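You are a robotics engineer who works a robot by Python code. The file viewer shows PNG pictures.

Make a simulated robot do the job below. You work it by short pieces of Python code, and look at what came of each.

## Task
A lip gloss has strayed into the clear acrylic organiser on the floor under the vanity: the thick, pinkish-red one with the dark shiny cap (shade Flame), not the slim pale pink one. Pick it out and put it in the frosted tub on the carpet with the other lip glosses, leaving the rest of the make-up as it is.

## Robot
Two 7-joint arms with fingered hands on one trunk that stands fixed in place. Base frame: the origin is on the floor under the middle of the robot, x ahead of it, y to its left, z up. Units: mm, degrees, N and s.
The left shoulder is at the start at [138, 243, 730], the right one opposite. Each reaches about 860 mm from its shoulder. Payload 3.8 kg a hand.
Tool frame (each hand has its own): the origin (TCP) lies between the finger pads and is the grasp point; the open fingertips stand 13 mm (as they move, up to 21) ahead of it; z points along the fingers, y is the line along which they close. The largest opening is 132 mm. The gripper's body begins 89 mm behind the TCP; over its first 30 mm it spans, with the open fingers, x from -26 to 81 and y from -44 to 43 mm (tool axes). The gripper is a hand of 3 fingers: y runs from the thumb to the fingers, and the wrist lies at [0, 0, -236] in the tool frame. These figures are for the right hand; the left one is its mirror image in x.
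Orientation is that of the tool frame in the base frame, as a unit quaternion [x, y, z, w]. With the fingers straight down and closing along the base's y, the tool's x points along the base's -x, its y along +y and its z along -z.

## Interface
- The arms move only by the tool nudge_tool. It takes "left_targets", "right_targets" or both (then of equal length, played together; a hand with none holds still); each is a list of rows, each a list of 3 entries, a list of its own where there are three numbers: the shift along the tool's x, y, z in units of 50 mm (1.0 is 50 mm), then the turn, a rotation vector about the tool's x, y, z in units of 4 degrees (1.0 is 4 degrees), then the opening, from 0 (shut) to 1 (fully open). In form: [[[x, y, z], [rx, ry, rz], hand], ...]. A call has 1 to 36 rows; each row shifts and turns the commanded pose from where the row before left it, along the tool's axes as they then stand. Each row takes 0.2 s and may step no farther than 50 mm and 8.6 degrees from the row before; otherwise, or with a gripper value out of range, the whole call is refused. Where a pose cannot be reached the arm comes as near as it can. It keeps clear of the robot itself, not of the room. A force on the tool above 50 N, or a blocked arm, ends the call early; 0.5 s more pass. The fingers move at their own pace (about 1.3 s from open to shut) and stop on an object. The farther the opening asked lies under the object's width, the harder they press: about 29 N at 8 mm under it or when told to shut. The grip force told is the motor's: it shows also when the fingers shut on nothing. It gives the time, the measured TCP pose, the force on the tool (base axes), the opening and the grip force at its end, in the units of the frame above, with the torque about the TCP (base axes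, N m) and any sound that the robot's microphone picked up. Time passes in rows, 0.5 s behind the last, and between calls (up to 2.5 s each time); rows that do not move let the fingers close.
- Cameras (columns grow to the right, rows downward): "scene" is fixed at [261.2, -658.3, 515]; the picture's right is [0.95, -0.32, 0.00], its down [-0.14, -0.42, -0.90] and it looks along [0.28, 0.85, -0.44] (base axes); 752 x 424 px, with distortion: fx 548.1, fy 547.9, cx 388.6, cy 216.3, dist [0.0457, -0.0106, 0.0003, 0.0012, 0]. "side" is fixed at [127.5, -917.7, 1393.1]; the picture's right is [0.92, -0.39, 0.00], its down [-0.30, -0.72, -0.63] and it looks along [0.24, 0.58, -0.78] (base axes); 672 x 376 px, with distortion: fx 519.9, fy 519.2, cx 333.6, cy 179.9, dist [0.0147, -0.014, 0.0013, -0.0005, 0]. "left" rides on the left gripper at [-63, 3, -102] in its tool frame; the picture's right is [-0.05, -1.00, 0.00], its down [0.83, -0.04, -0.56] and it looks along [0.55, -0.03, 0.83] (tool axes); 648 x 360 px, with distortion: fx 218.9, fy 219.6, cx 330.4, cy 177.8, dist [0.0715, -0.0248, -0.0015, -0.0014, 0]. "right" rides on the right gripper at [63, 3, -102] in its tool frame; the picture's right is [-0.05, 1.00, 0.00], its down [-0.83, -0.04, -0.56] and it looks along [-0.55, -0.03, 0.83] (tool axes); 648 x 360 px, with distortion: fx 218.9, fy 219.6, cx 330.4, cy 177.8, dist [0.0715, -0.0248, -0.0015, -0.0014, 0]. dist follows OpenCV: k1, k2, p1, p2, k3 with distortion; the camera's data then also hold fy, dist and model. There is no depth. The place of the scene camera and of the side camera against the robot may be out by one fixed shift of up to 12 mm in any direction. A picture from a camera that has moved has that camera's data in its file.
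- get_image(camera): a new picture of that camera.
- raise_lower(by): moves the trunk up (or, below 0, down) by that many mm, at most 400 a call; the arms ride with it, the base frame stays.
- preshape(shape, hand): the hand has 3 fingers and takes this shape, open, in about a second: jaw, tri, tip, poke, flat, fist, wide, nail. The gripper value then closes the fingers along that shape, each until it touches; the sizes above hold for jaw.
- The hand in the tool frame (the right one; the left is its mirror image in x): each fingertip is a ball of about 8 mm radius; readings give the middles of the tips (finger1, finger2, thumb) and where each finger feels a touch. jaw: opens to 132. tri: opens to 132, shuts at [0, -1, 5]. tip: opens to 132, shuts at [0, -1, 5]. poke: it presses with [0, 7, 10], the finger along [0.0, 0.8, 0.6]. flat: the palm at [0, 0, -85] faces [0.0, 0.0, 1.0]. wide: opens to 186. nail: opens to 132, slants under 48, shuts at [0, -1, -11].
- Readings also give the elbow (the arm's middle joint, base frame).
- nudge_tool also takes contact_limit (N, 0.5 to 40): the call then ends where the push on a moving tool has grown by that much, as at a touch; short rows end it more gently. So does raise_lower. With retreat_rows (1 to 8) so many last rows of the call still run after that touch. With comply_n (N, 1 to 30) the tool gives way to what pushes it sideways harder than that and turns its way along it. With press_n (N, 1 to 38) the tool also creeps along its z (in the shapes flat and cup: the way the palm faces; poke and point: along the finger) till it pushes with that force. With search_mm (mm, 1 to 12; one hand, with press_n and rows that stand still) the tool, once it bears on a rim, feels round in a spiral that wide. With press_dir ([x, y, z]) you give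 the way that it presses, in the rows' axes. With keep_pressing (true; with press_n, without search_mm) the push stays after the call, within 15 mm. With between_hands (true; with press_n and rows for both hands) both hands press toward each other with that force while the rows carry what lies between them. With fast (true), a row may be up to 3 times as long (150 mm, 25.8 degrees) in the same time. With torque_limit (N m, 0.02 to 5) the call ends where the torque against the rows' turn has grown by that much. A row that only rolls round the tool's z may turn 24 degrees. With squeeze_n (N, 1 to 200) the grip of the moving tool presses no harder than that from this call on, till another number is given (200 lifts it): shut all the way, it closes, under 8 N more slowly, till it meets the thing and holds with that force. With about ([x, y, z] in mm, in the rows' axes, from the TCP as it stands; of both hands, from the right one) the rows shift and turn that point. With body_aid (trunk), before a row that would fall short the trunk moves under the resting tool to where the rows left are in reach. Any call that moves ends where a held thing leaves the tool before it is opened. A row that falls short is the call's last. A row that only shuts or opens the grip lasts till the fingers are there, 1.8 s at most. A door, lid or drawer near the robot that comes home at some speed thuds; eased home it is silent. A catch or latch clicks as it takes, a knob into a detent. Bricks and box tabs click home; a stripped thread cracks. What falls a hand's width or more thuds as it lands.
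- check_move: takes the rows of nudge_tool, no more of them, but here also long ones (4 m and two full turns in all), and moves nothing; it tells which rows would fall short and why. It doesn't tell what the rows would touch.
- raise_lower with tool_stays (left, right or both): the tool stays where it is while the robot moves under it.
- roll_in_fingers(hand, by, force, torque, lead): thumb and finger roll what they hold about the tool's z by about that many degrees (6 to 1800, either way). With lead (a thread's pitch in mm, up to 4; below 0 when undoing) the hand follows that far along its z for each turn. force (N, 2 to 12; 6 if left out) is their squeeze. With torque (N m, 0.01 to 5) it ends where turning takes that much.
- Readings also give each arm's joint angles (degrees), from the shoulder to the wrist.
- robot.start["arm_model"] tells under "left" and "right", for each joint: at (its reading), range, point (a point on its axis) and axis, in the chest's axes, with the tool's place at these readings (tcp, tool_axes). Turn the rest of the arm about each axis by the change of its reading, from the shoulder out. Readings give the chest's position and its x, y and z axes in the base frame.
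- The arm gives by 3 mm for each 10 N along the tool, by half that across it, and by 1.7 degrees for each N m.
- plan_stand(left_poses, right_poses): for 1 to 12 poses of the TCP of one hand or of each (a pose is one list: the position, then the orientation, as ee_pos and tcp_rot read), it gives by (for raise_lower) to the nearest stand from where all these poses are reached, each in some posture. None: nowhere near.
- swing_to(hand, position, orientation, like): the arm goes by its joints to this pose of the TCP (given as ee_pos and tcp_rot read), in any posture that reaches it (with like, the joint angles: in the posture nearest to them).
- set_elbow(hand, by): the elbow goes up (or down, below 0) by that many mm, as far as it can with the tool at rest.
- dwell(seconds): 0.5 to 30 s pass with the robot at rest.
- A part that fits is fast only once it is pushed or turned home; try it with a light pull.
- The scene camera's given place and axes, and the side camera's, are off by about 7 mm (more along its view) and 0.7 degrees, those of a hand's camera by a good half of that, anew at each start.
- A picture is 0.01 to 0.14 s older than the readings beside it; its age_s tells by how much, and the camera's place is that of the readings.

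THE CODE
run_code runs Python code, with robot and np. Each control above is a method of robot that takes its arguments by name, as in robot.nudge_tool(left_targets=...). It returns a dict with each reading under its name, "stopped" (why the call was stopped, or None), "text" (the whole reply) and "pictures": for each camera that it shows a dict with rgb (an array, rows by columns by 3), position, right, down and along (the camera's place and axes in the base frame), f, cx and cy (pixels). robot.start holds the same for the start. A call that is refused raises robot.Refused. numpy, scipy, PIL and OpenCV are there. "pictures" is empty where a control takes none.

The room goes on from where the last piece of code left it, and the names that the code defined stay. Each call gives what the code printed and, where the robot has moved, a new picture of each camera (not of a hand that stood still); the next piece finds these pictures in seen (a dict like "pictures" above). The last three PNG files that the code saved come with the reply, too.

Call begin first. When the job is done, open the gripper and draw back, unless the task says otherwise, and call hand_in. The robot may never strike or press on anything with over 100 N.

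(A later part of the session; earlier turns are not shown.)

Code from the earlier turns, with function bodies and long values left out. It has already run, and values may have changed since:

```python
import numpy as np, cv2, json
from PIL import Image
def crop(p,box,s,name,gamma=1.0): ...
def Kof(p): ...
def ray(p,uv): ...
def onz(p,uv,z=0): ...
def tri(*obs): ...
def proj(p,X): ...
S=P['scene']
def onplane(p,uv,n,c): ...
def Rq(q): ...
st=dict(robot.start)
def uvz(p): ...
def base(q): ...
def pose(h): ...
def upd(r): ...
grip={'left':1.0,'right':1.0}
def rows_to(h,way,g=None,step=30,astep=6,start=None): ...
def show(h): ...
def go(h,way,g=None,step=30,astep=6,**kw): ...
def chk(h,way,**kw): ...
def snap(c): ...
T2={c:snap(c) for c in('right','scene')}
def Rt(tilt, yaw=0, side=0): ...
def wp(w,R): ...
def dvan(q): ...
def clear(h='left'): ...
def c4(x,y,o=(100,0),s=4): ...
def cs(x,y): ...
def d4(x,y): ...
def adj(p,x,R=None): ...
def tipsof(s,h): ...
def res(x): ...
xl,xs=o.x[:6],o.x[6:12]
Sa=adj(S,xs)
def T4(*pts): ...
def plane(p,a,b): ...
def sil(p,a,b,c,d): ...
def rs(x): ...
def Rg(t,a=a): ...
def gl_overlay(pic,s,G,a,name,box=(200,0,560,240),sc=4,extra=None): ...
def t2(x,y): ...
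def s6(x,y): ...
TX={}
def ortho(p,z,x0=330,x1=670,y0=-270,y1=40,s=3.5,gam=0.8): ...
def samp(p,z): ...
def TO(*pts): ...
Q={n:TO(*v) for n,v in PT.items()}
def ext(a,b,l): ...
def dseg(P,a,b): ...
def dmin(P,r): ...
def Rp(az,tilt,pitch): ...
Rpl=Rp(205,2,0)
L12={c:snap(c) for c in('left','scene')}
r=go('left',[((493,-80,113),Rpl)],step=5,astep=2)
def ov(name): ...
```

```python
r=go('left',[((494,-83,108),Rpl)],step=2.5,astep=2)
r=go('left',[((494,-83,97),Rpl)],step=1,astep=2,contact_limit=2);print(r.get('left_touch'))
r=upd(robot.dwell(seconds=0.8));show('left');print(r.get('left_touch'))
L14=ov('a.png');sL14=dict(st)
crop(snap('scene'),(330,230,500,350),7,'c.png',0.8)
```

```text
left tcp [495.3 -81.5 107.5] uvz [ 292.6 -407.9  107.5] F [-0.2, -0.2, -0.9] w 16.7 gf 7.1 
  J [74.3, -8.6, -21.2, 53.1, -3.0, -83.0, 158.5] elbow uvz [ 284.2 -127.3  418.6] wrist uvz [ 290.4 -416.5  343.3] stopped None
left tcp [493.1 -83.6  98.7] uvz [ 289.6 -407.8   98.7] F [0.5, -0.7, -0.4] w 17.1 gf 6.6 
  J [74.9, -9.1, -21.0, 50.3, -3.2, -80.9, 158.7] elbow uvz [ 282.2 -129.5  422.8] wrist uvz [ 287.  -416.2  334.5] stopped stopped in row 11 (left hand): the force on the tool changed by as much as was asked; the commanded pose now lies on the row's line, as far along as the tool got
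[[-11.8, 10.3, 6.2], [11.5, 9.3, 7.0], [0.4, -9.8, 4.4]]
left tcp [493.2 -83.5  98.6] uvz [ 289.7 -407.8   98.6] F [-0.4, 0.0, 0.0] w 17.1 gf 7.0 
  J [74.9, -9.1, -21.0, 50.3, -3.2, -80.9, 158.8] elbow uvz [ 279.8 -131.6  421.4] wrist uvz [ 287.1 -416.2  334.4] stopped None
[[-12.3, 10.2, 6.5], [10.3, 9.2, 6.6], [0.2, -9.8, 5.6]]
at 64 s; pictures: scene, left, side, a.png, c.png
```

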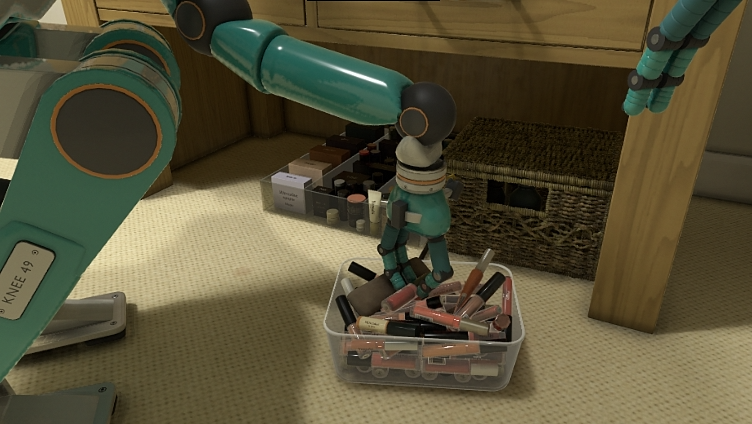

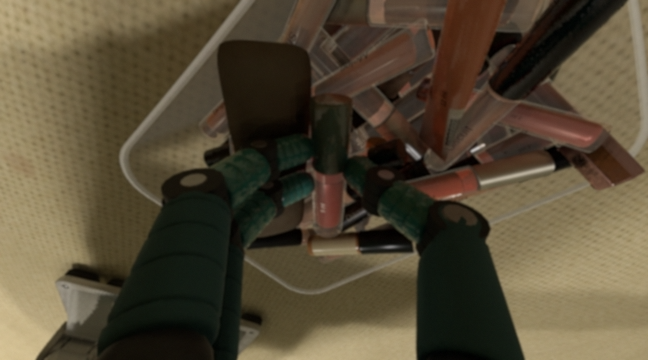

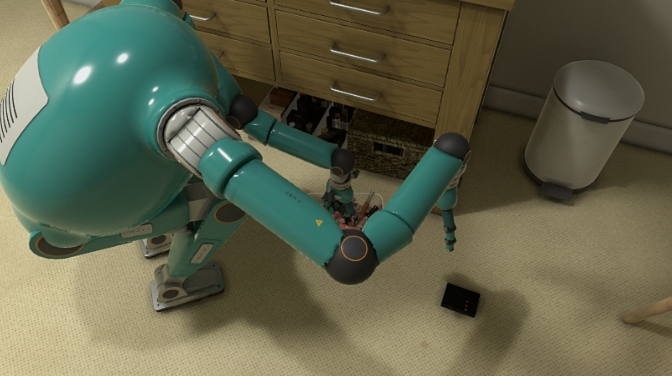

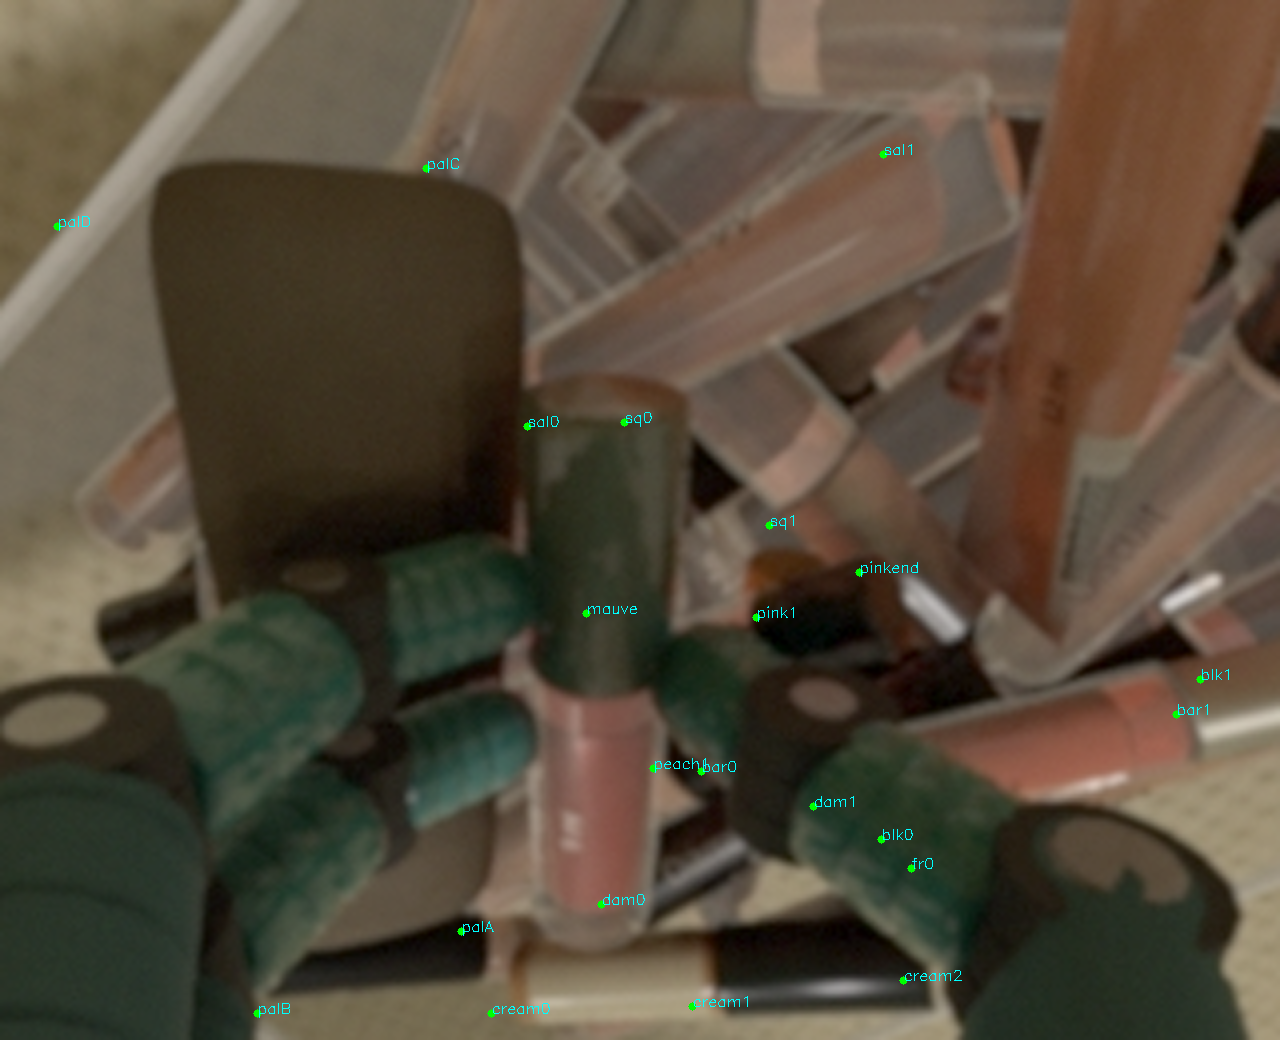

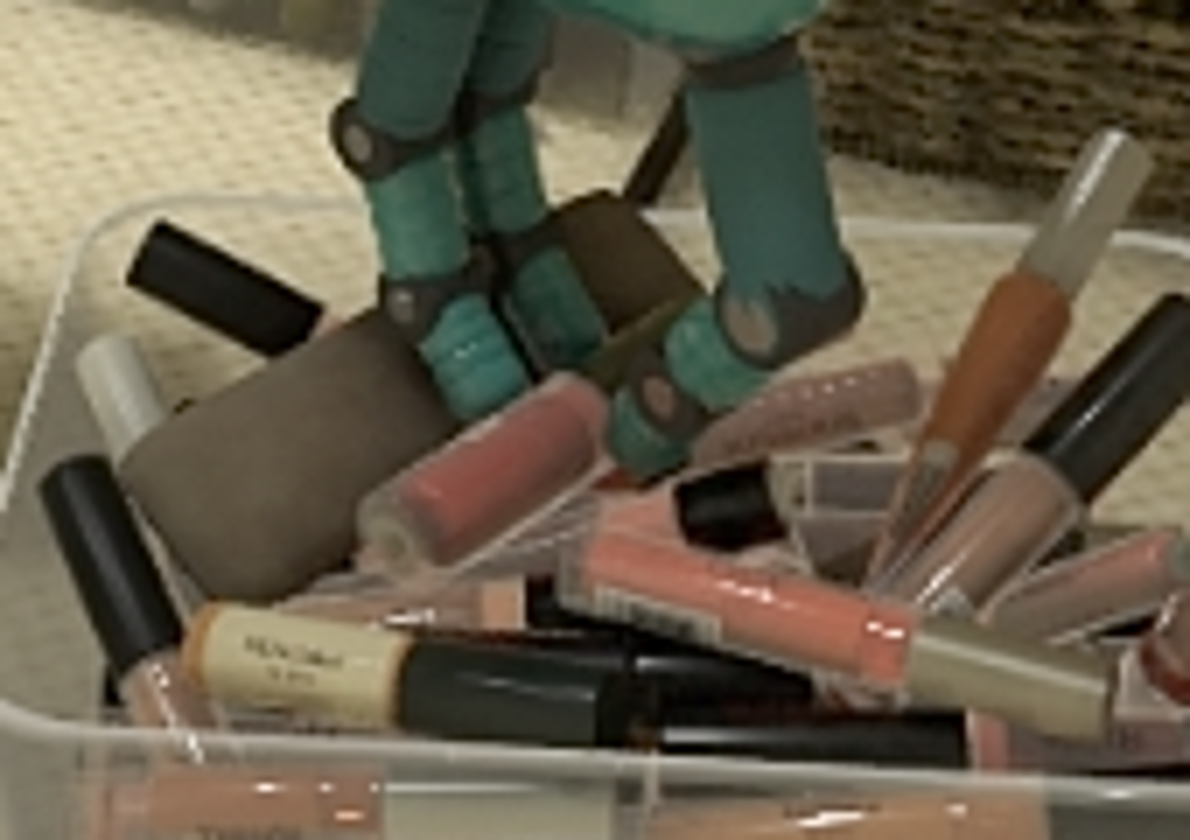

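```python
A=T2['scene'];Bn=snap('scene')
box=(320,240,530,360)
def g(p): return cv2.resize((255*(p['rgb']/255.)**.8).astype(np.uint8)[box[1]:box[3],box[0]:box[2]],None,fx=5,fy=5,interpolation=cv2.INTER_CUBIC)
Image.fromarray(np.vstack([g(A),g(Bn)])).save('a.png')
ims=[snap('left')['rgb'].astype(float) for i in range(3)]
crop(np.mean(ims,0),(270,90,430,260),7,'b.png',0.55)
print(tipsof(st,'left'))
```

```text
[[497.2 -64.1  94.6]
 [475.2 -74.8  94.4]
 [499.8 -97.5  95.2]]
at 64 s; pictures: a.png, b.png
```

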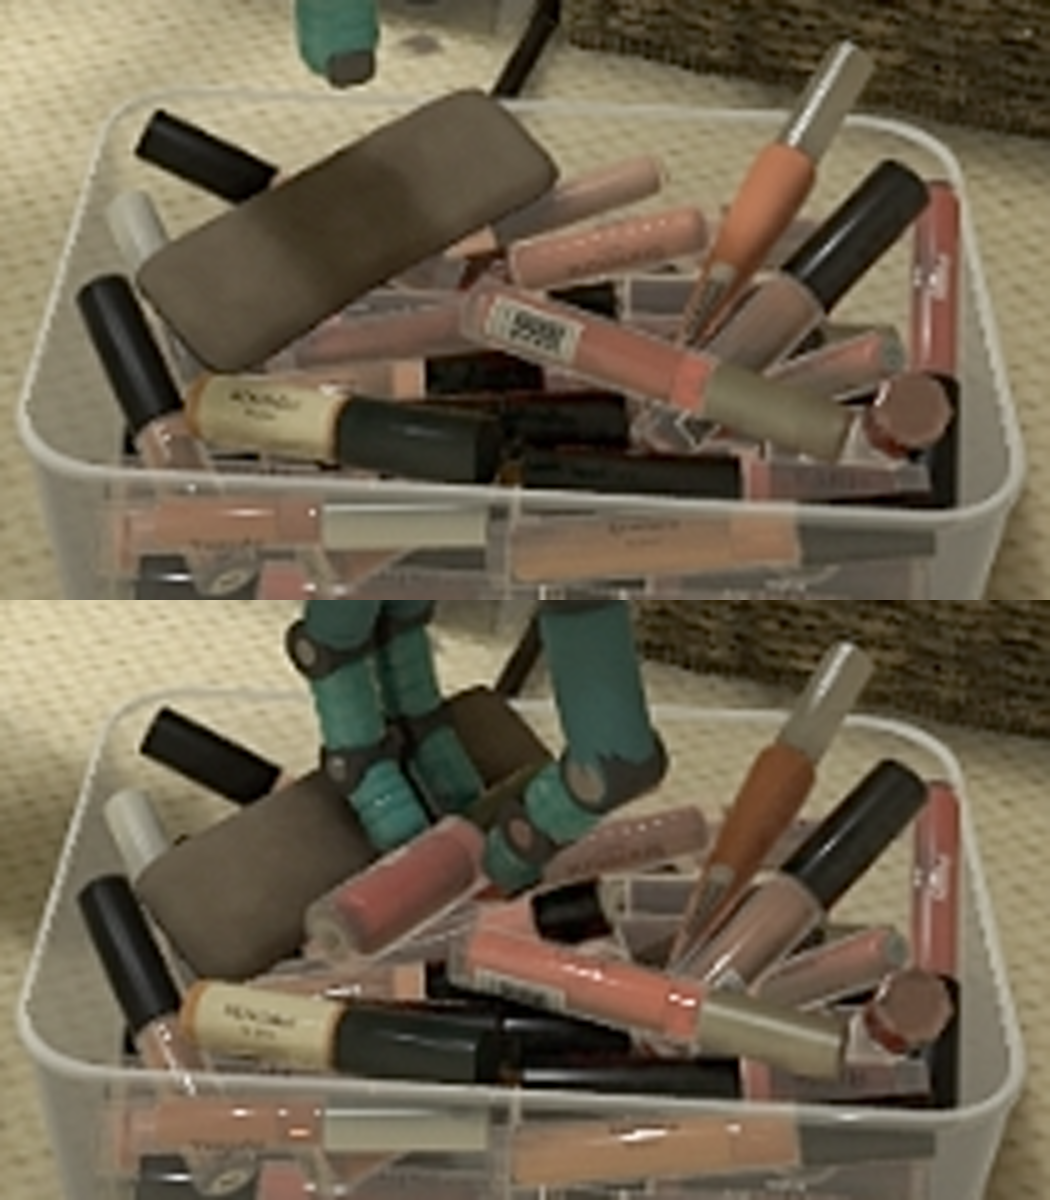

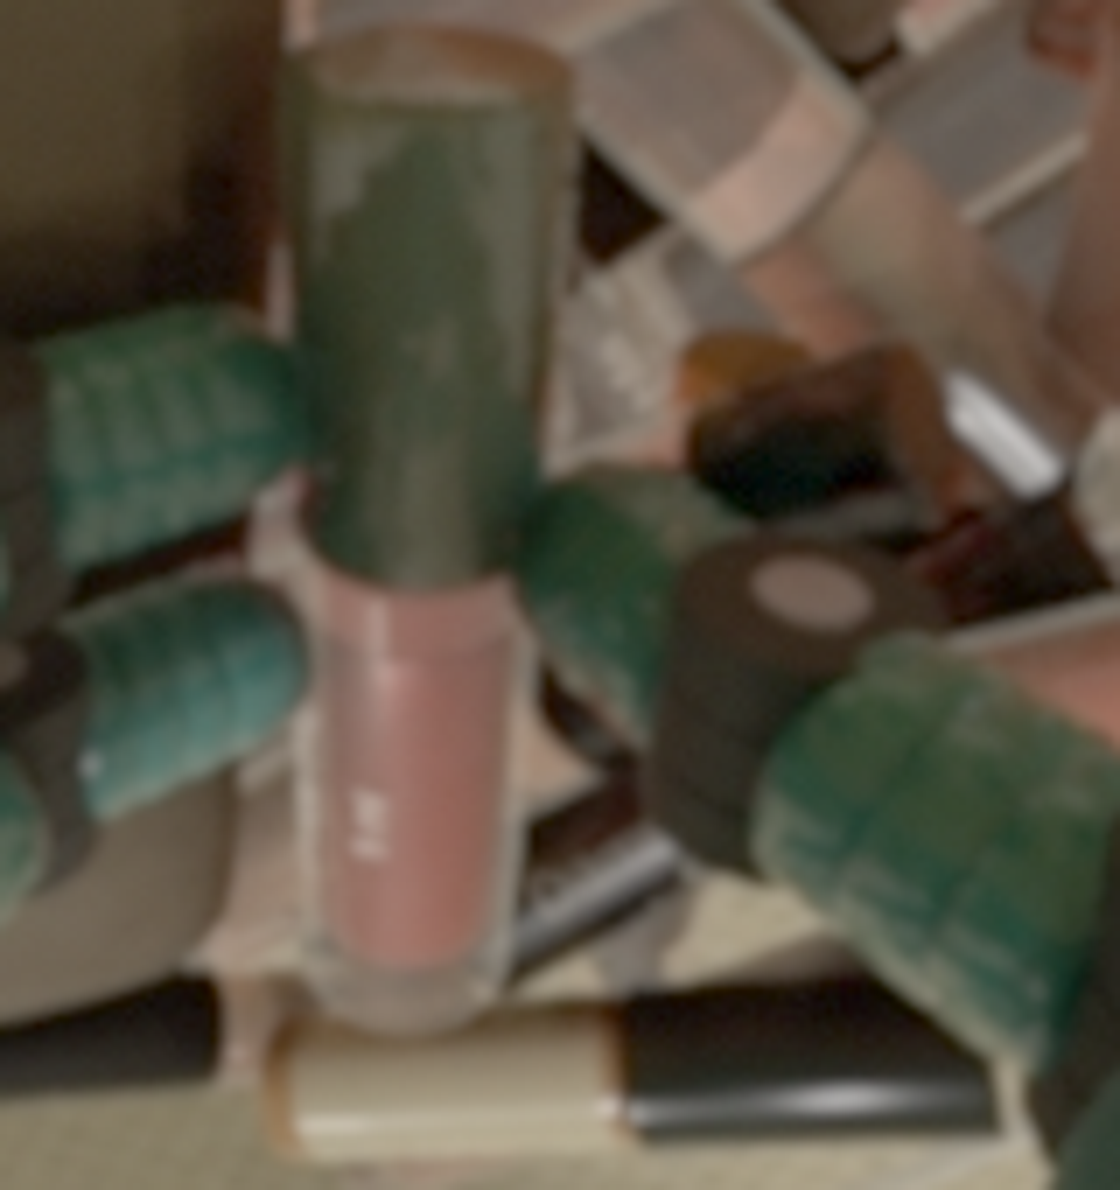

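```python
r=upd(robot.nudge_tool(left_targets=[[[0,0,0],[0,0,0],0.16]]*2+[[[0,0,0],[0,0,0],0.21]]*3));grip['left']=0.21;show('left');print(r.get('left_touch'),st['left_fingertips'])
print([l for l in r['text'].split('\n') if 'sound' in l or 'heard' in l])
r=upd(robot.dwell(seconds=1.0));show('left');print(r.get('left_touch'))
crop(snap('left'),(180,0,500,260),4,'a.png',0.65)
crop(snap('scene'),(330,230,500,350),7,'c.png',0.8)
```

```text
left tcp [493.3 -83.6  98.9] uvz [ 289.7 -407.9   98.9] F [0.8, 0.5, 0.8] w 26.8 gf 0.0 
  J [74.9, -9.1, -21.0, 50.4, -3.2, -80.9, 158.8] elbow uvz [ 282.3 -129.   422.3] wrist uvz [ 287.1 -416.4  334.7] stopped None
None [[-12.2, 21.4, 5.2], [12.2, 21.9, 5.3], [0.2, -24.1, 5.7]]
[]
left tcp [493.2 -83.6  98.7] uvz [ 289.6 -407.9   98.7] F [0.8, 0.3, 0.0] w 27.3 gf 0.0 
  J [74.9, -9.1, -21.0, 50.4, -3.2, -80.9, 158.8] elbow uvz [ 282.3 -129.   422.3] wrist uvz [ 287.1 -416.3  334.5] stopped None
None
at 67 s; pictures: scene, left, side, a.png, c.png
```

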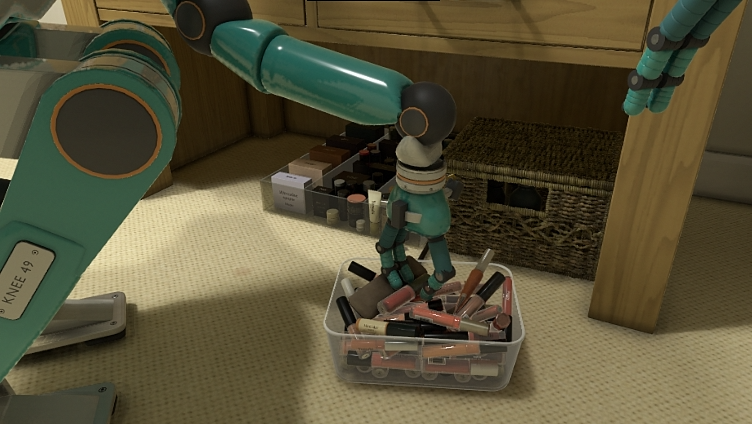

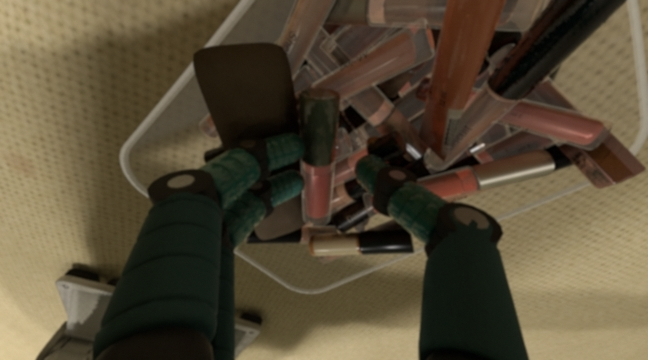

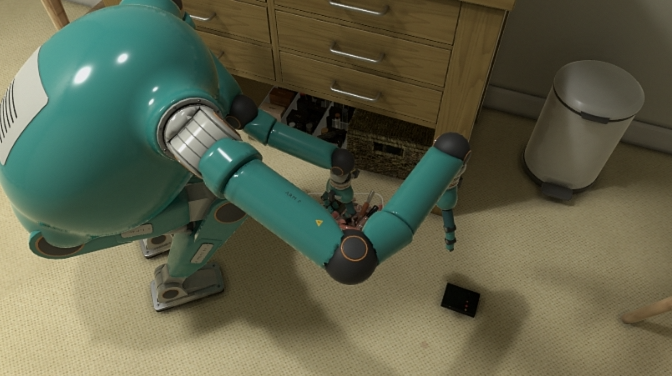

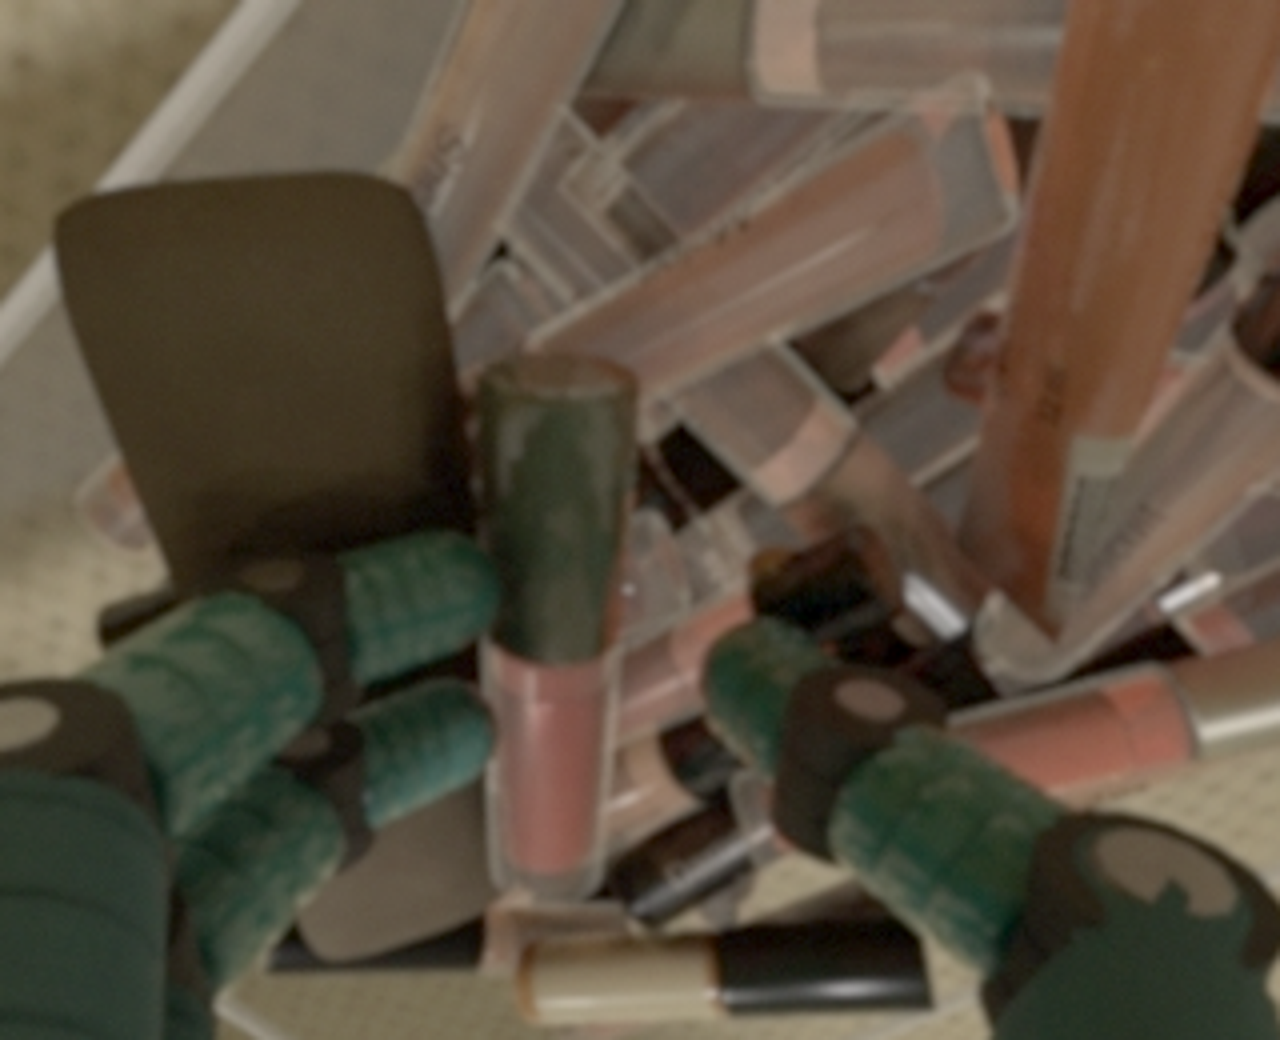

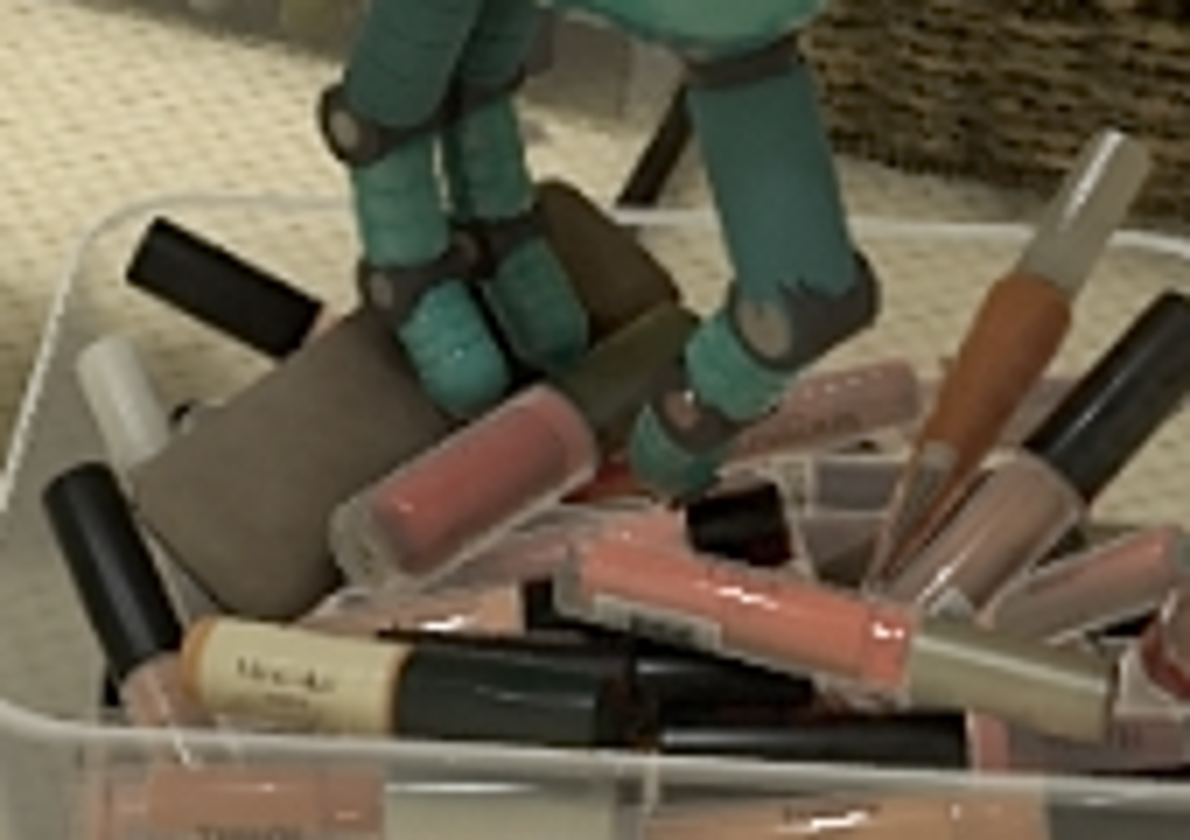

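```python
p,R=pose('left')
r=go('left',[(p+[0,0,16],None)],step=2.5)
r=go('left',[(p+[0,0,90],None)],step=10);clear()
r=go('left',[pose('left')],g=1.0)
r=upd(robot.dwell(seconds=2.0))
L15=snap('left');sL15=dict(st)
crop(L15,(180,0,500,260),4,'a.png',0.65)
Bn=snap('scene');Image.fromarray(np.vstack([g(A),g(Bn)])).save('b.png')
```

```text
left tcp [493.4 -83.1 115.5] uvz [ 290.1 -407.6  115.5] F [0.0, 0.1, 0.2] w 27.3 gf 0.1 
  J [73.5, -8.9, -21.2, 55.6, -3.6, -84.9, 158.3] elbow uvz [ 280.7 -122.   418.1] wrist uvz [ 287.5 -416.1  351.3] stopped None
left tcp [493.2 -82.5 188.7] uvz [ 290.4 -407.1  188.7] F [0.5, -0.2, -0.9] w 27.3 gf 0.0 
  J [71.4, -9.5, -21.1, 72.0, -5.2, -99.6, 156.7] elbow uvz [ 270.8 -115.8  409.5] wrist uvz [ 287.8 -415.5  424.5] stopped None
  axis dist to vanity: forearm 167 hand 167 cam 132
left tcp [493.4 -82.4 188.6] uvz [ 290.6 -407.2  188.6] F [0.2, 0.7, -0.2] w 130.3 gf 0.0 
  J [71.5, -9.5, -21.0, 71.9, -5.2, -99.6, 156.8] elbow uvz [ 275.  -118.9  415.9] wrist uvz [ 288.  -415.6  424.4] stopped None
at 74 s; pictures: scene, left, side, a.png, b.png
```

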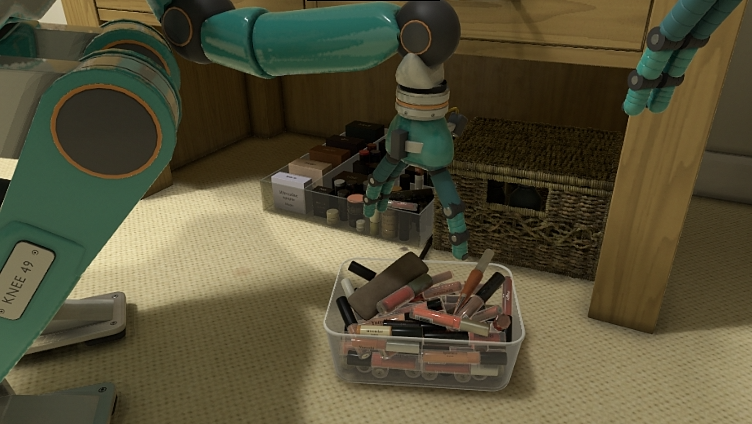

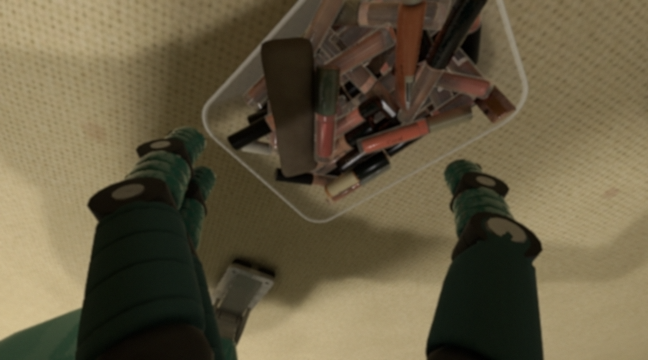

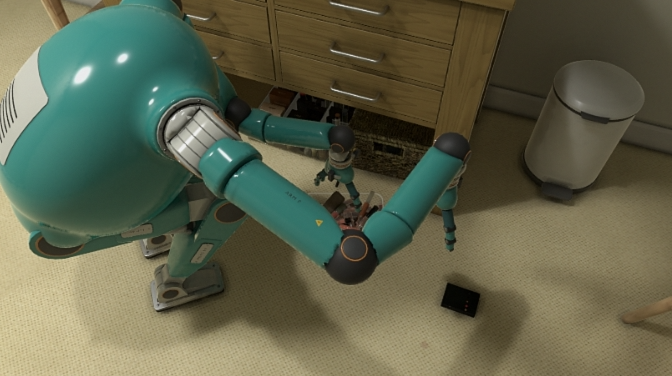

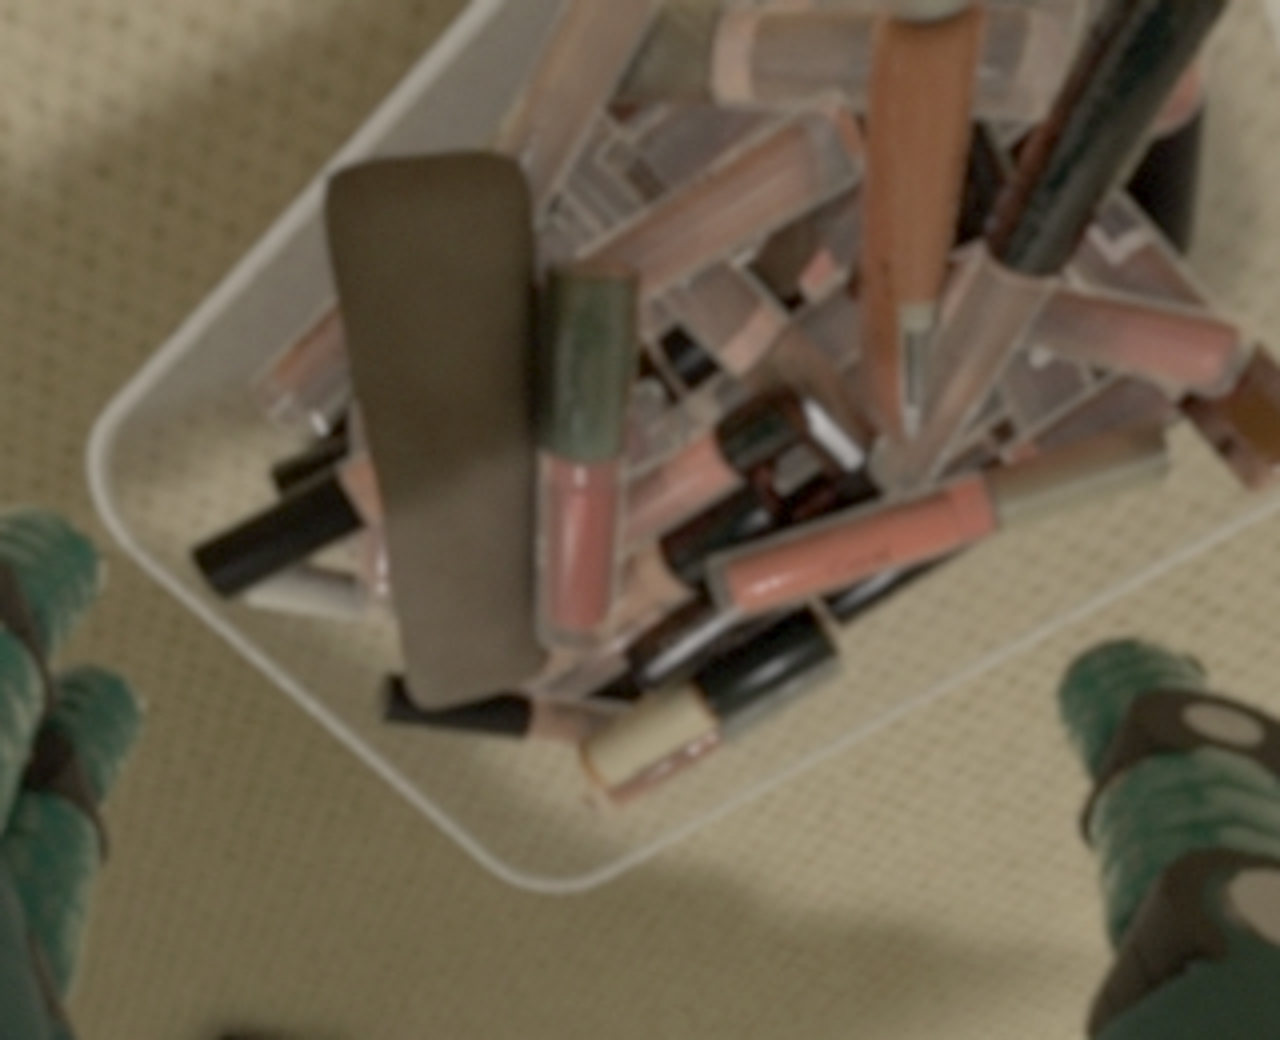

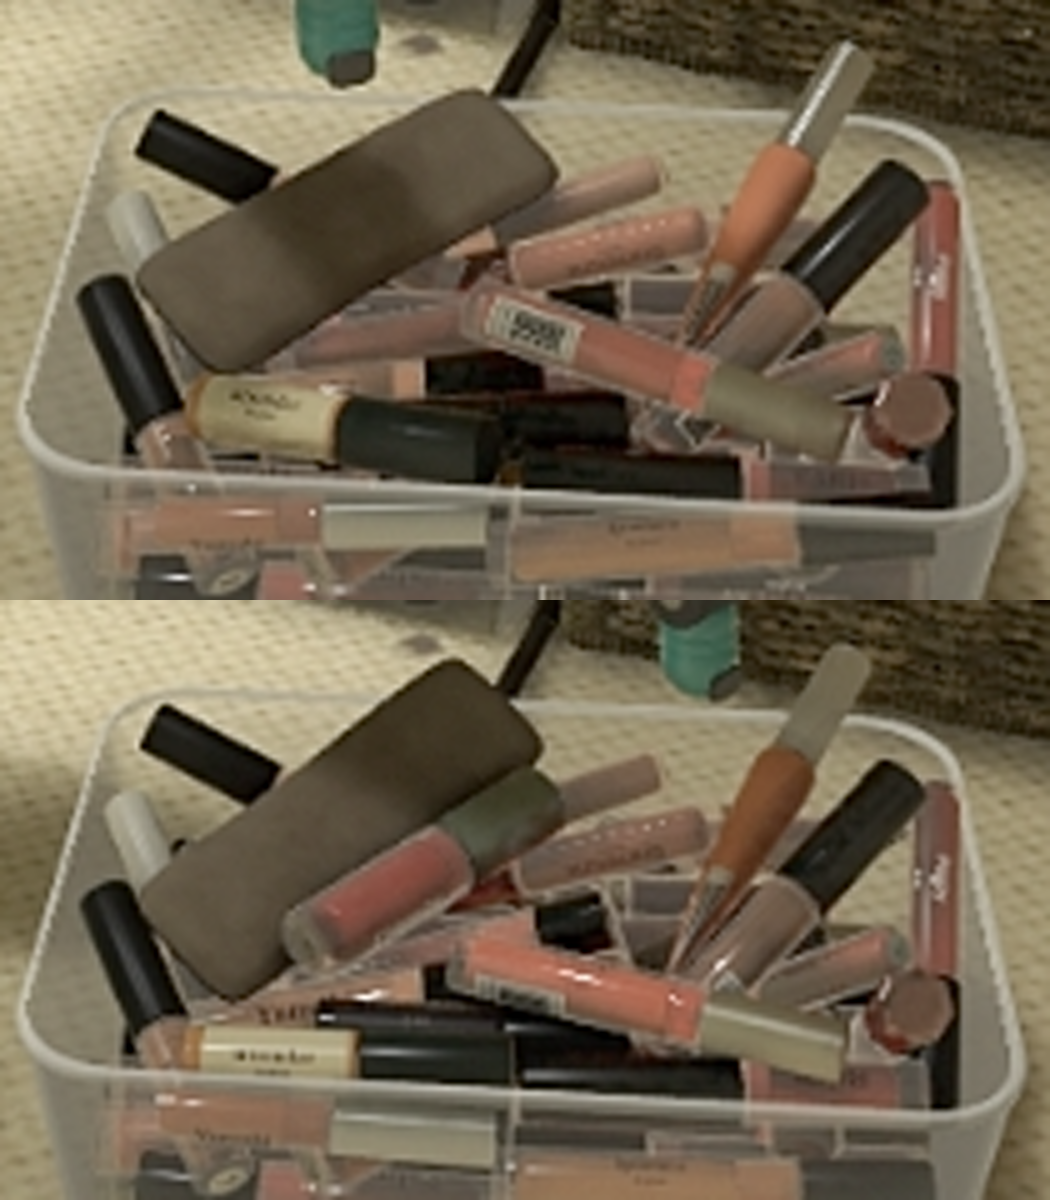

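```python
r=go('left',[((460,0,200),Rp(185,0,0)),((400,90,205),Rp(165,0,0))],step=15,astep=4);clear()
S1=snap('scene')
r=upd(robot.dwell(seconds=6.0))
S2=snap('scene')
d=np.abs(cv2.GaussianBlur(S1['rgb'].astype(float),(0,0),1)-cv2.GaussianBlur(S2['rgb'].astype(float),(0,0),1)).mean(2)[240:395,320:530];print('max change in tub over 6 s',d.max())
q=adj(L15,xl,Rq(sL15['left_tcp_rot']))
def sb(x,y): return c4(x,y-600,(320,240),5)
def lb(x,y): return c4(x,y,(180,0),4)
for n,u1,u2 in[('pink end',(572,632),(312,942)),('joint',(582,455),(450,852)),('cap end',(595,275),(540,790)),('cream0',(597,770),(195,1053)),('cream2',(822,632),(512,1062))]:
    print(n,tri((q,lb(*u1)),(Sa,sb(*u2))))
print('before cream',TX['cream end'],TX['cream capend'])
r=go('left',[((330,190,210),Rp(150,0,0))],step=15,astep=4);clear()
S3=snap('scene')
def g2(p,box=(250,110,470,260)): return cv2.resize((255*(p['rgb']/255.)**.65).astype(np.uint8)[box[1]:box[3],box[0]:box[2]],None,fx=4,fy=4,interpolation=cv2.INTER_CUBIC)
Image.fromarray(np.vstack([g2(S),g2(S3)])).save('a.png')
crop(S3,(310,230,540,400),5,'b.png',0.8)
crop(snap('side'),(230,70,430,270),5,'c.png',0.75)
```

```text
left tcp [399.4  89.1 203.4] uvz [ 345.4 -219.4  203.4] F [0.3, -0.6, 0.1] w 130.0 gf 0.2 
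  J [48.8, 21.3, -30.5, 116.8, 14.1, -107.4, 123.5] elbow uvz [357.7  76.8 376.4] wrist uvz [ 345.8 -216.8  439.4] stopped None
  axis dist to vanity: forearm 97 hand 109 cam 99
max change in tub over 6 s 1.4664629509265836
pink end (array([444.1, -96.3,  79.9]), [0.0, 0.0])
joint (array([490.1, -76.9,  85.4]), [0.4, 0.4])
cap end (array([524. , -62.1,  88.9]), [0.7, 0.7])
cream0 (array([ 403.2, -125.1,   76. ]), [0.2, 0.2])
cream2 (array([ 475.9, -156.4,   77.9]), [0.5, 0.5])
before cream [ 407.1 -106.2   75. ] [ 466.7 -162.5   87.5]
left tcp [330.1 189.8 211.4] uvz [367.6 -99.2 211.4] F [-0.1, -1.0, -0.5] w 130.0 gf 0.0 
  J [33.5, 39.1, -26.9, 132.6, 21.7, -101.3, 111.5] elbow uvz [386.4 195.9 415. ] wrist uvz [367.5 -99.9 447.4] stopped None
  axis dist to vanity: forearm 69 hand 87 cam 89
at 86 s; pictures: scene, left, side, a.png, b.png, c.png
```

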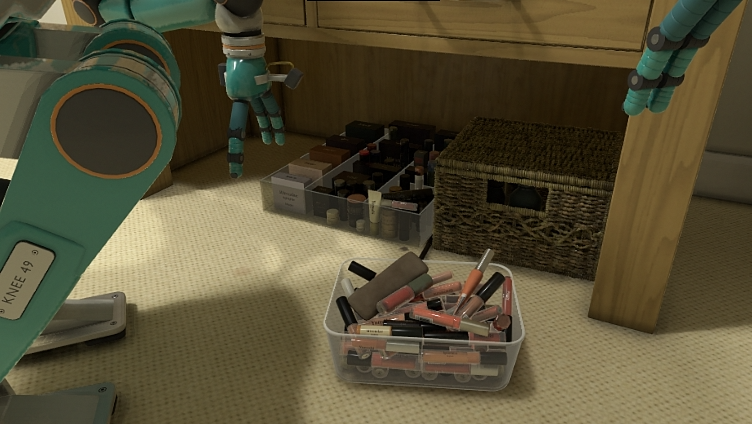

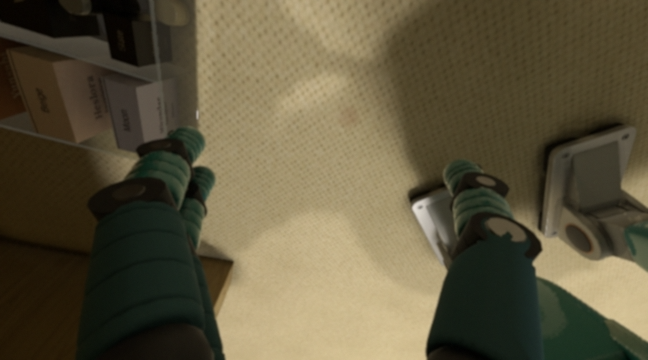

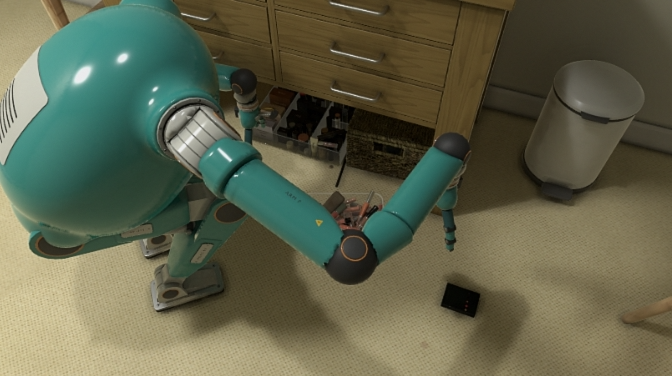

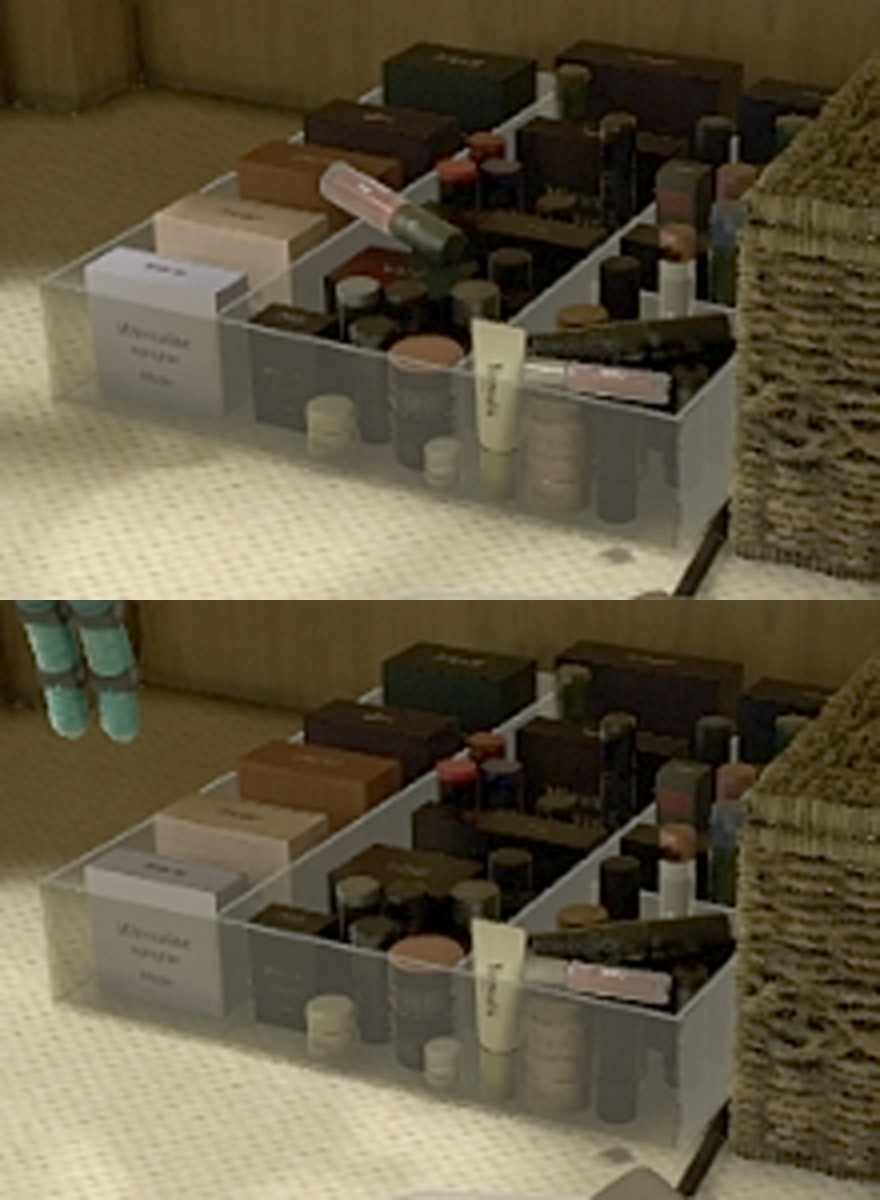

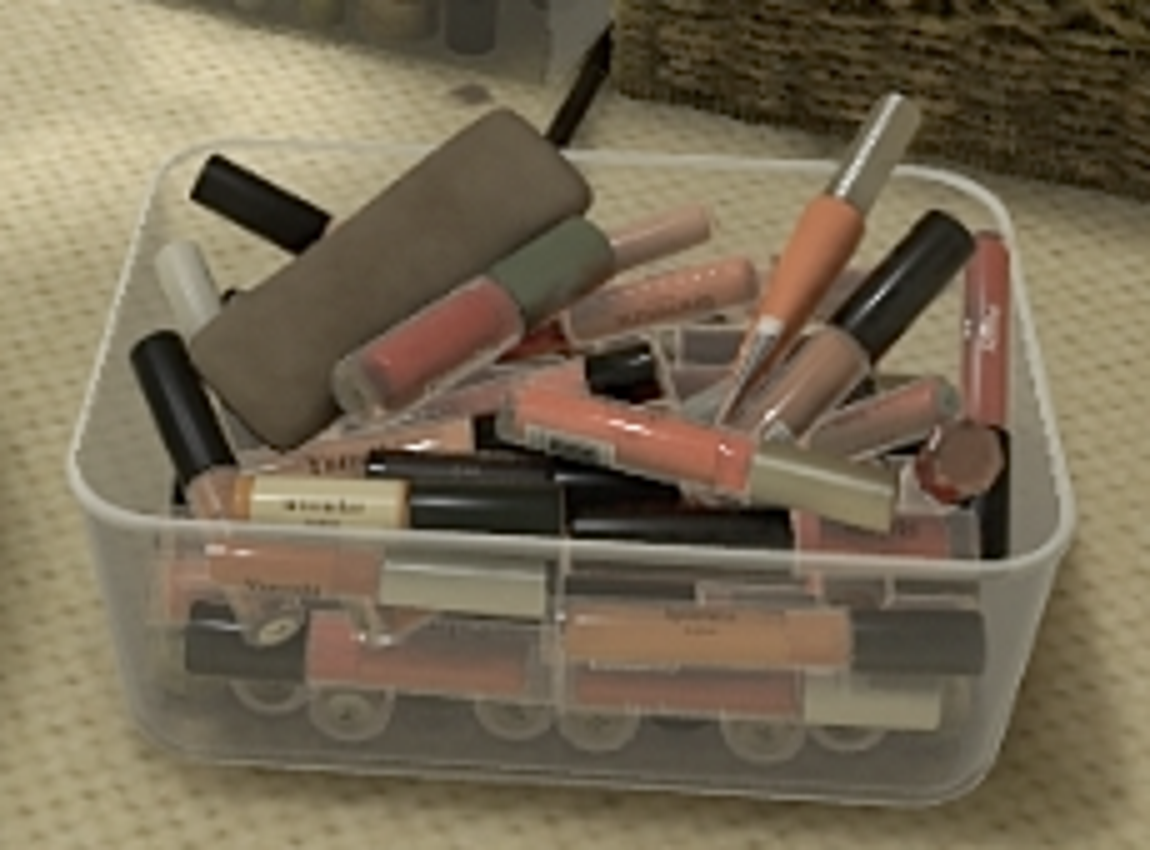

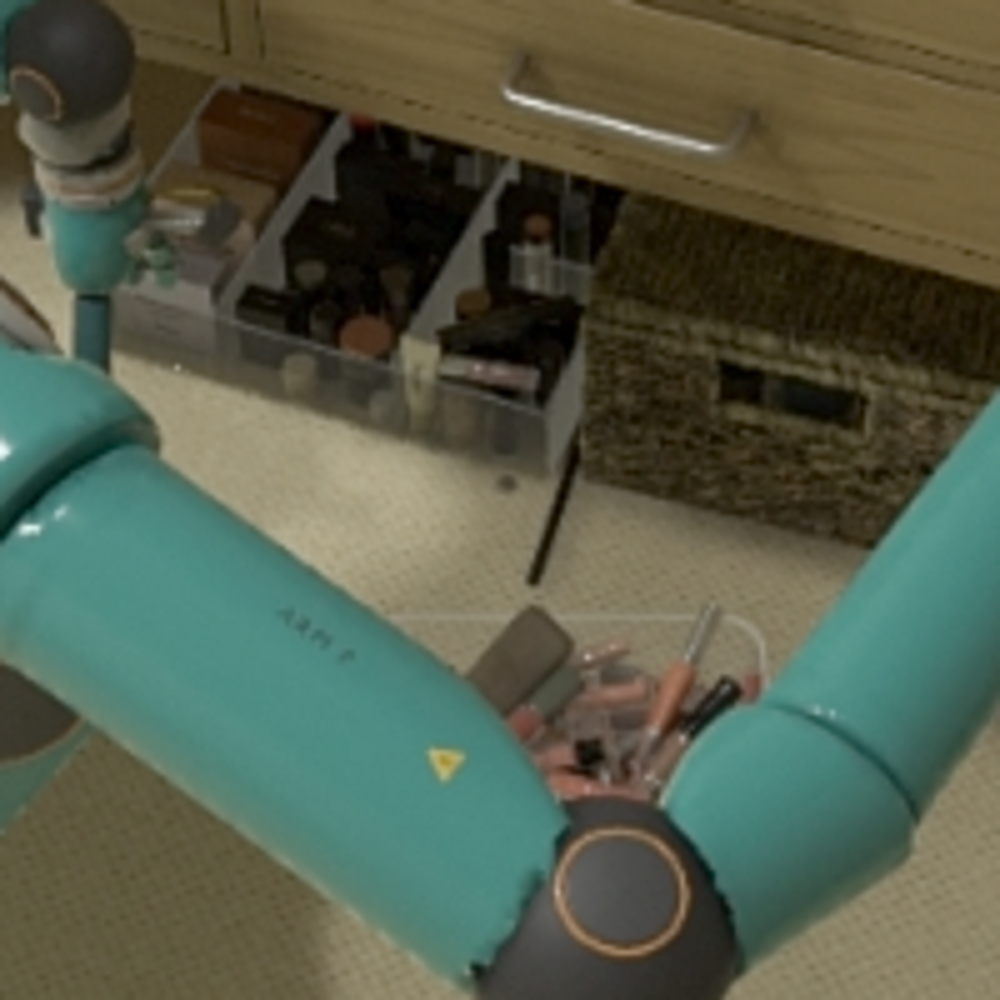

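```python
r=upd(robot.set_elbow(hand='left',by=-25));show('left');clear()
r=upd(robot.dwell(seconds=1.0));show('left');show('right')
```

```text
left tcp [330.3 191.3 209.6] uvz [368.8 -98.3 209.6] F [0.4, -0.2, -0.2] w 130.0 gf 0.1 
  J [28.2, 25.7, -17.9, 132.1, 12.4, -105.9, 96.4] elbow uvz [315.9 192.7 395. ] wrist uvz [368.1 -99.8 445.6] stopped None
  axis dist to vanity: forearm 87 hand 87 cam 89
left tcp [330.3 191.2 209.7] uvz [368.8 -98.4 209.7] F [-0.8, -0.2, 0.3] w 130.0 gf 0.1 
  J [28.3, 25.8, -18.0, 132.1, 12.4, -105.8, 96.5] elbow uvz [315.9 192.7 395. ] wrist uvz [368.  -99.9 445.7] stopped None
right tcp [ 597.6 -382.6  399. ] uvz [ 152.  -693.1  399. ] F [0.9, 0.7, 0.0] w 131.7 gf 0.0 
  J [75.0, 79.4, -23.0, 96.5, 77.2, -94.7, -59.4] elbow uvz [-129.8 -591.   617.9] wrist uvz [ 151.  -694.8  635. ] stopped None
at 88 s; pictures: scene, side
```

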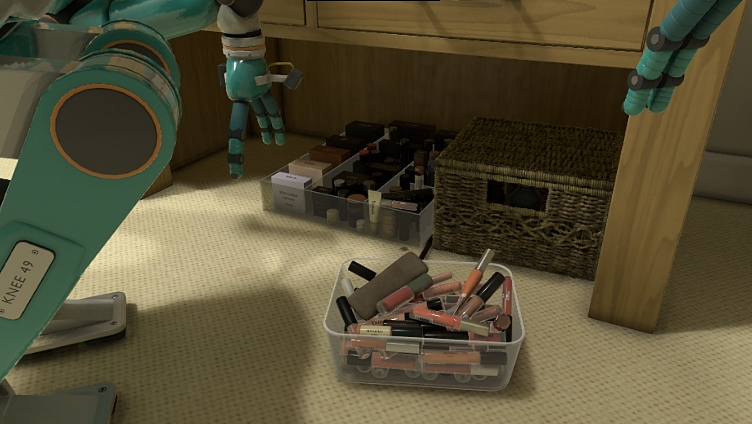

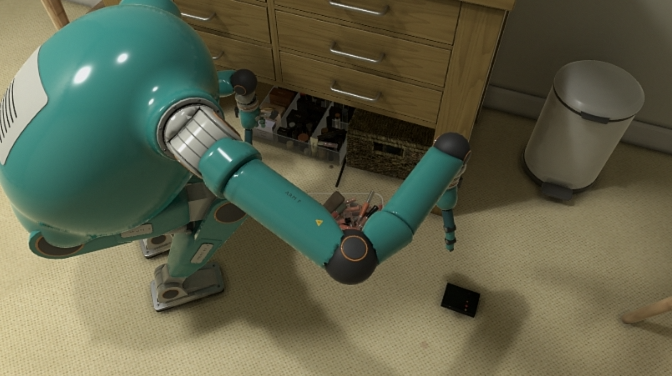

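Request:
hand_in()

```text
Handed in.
```

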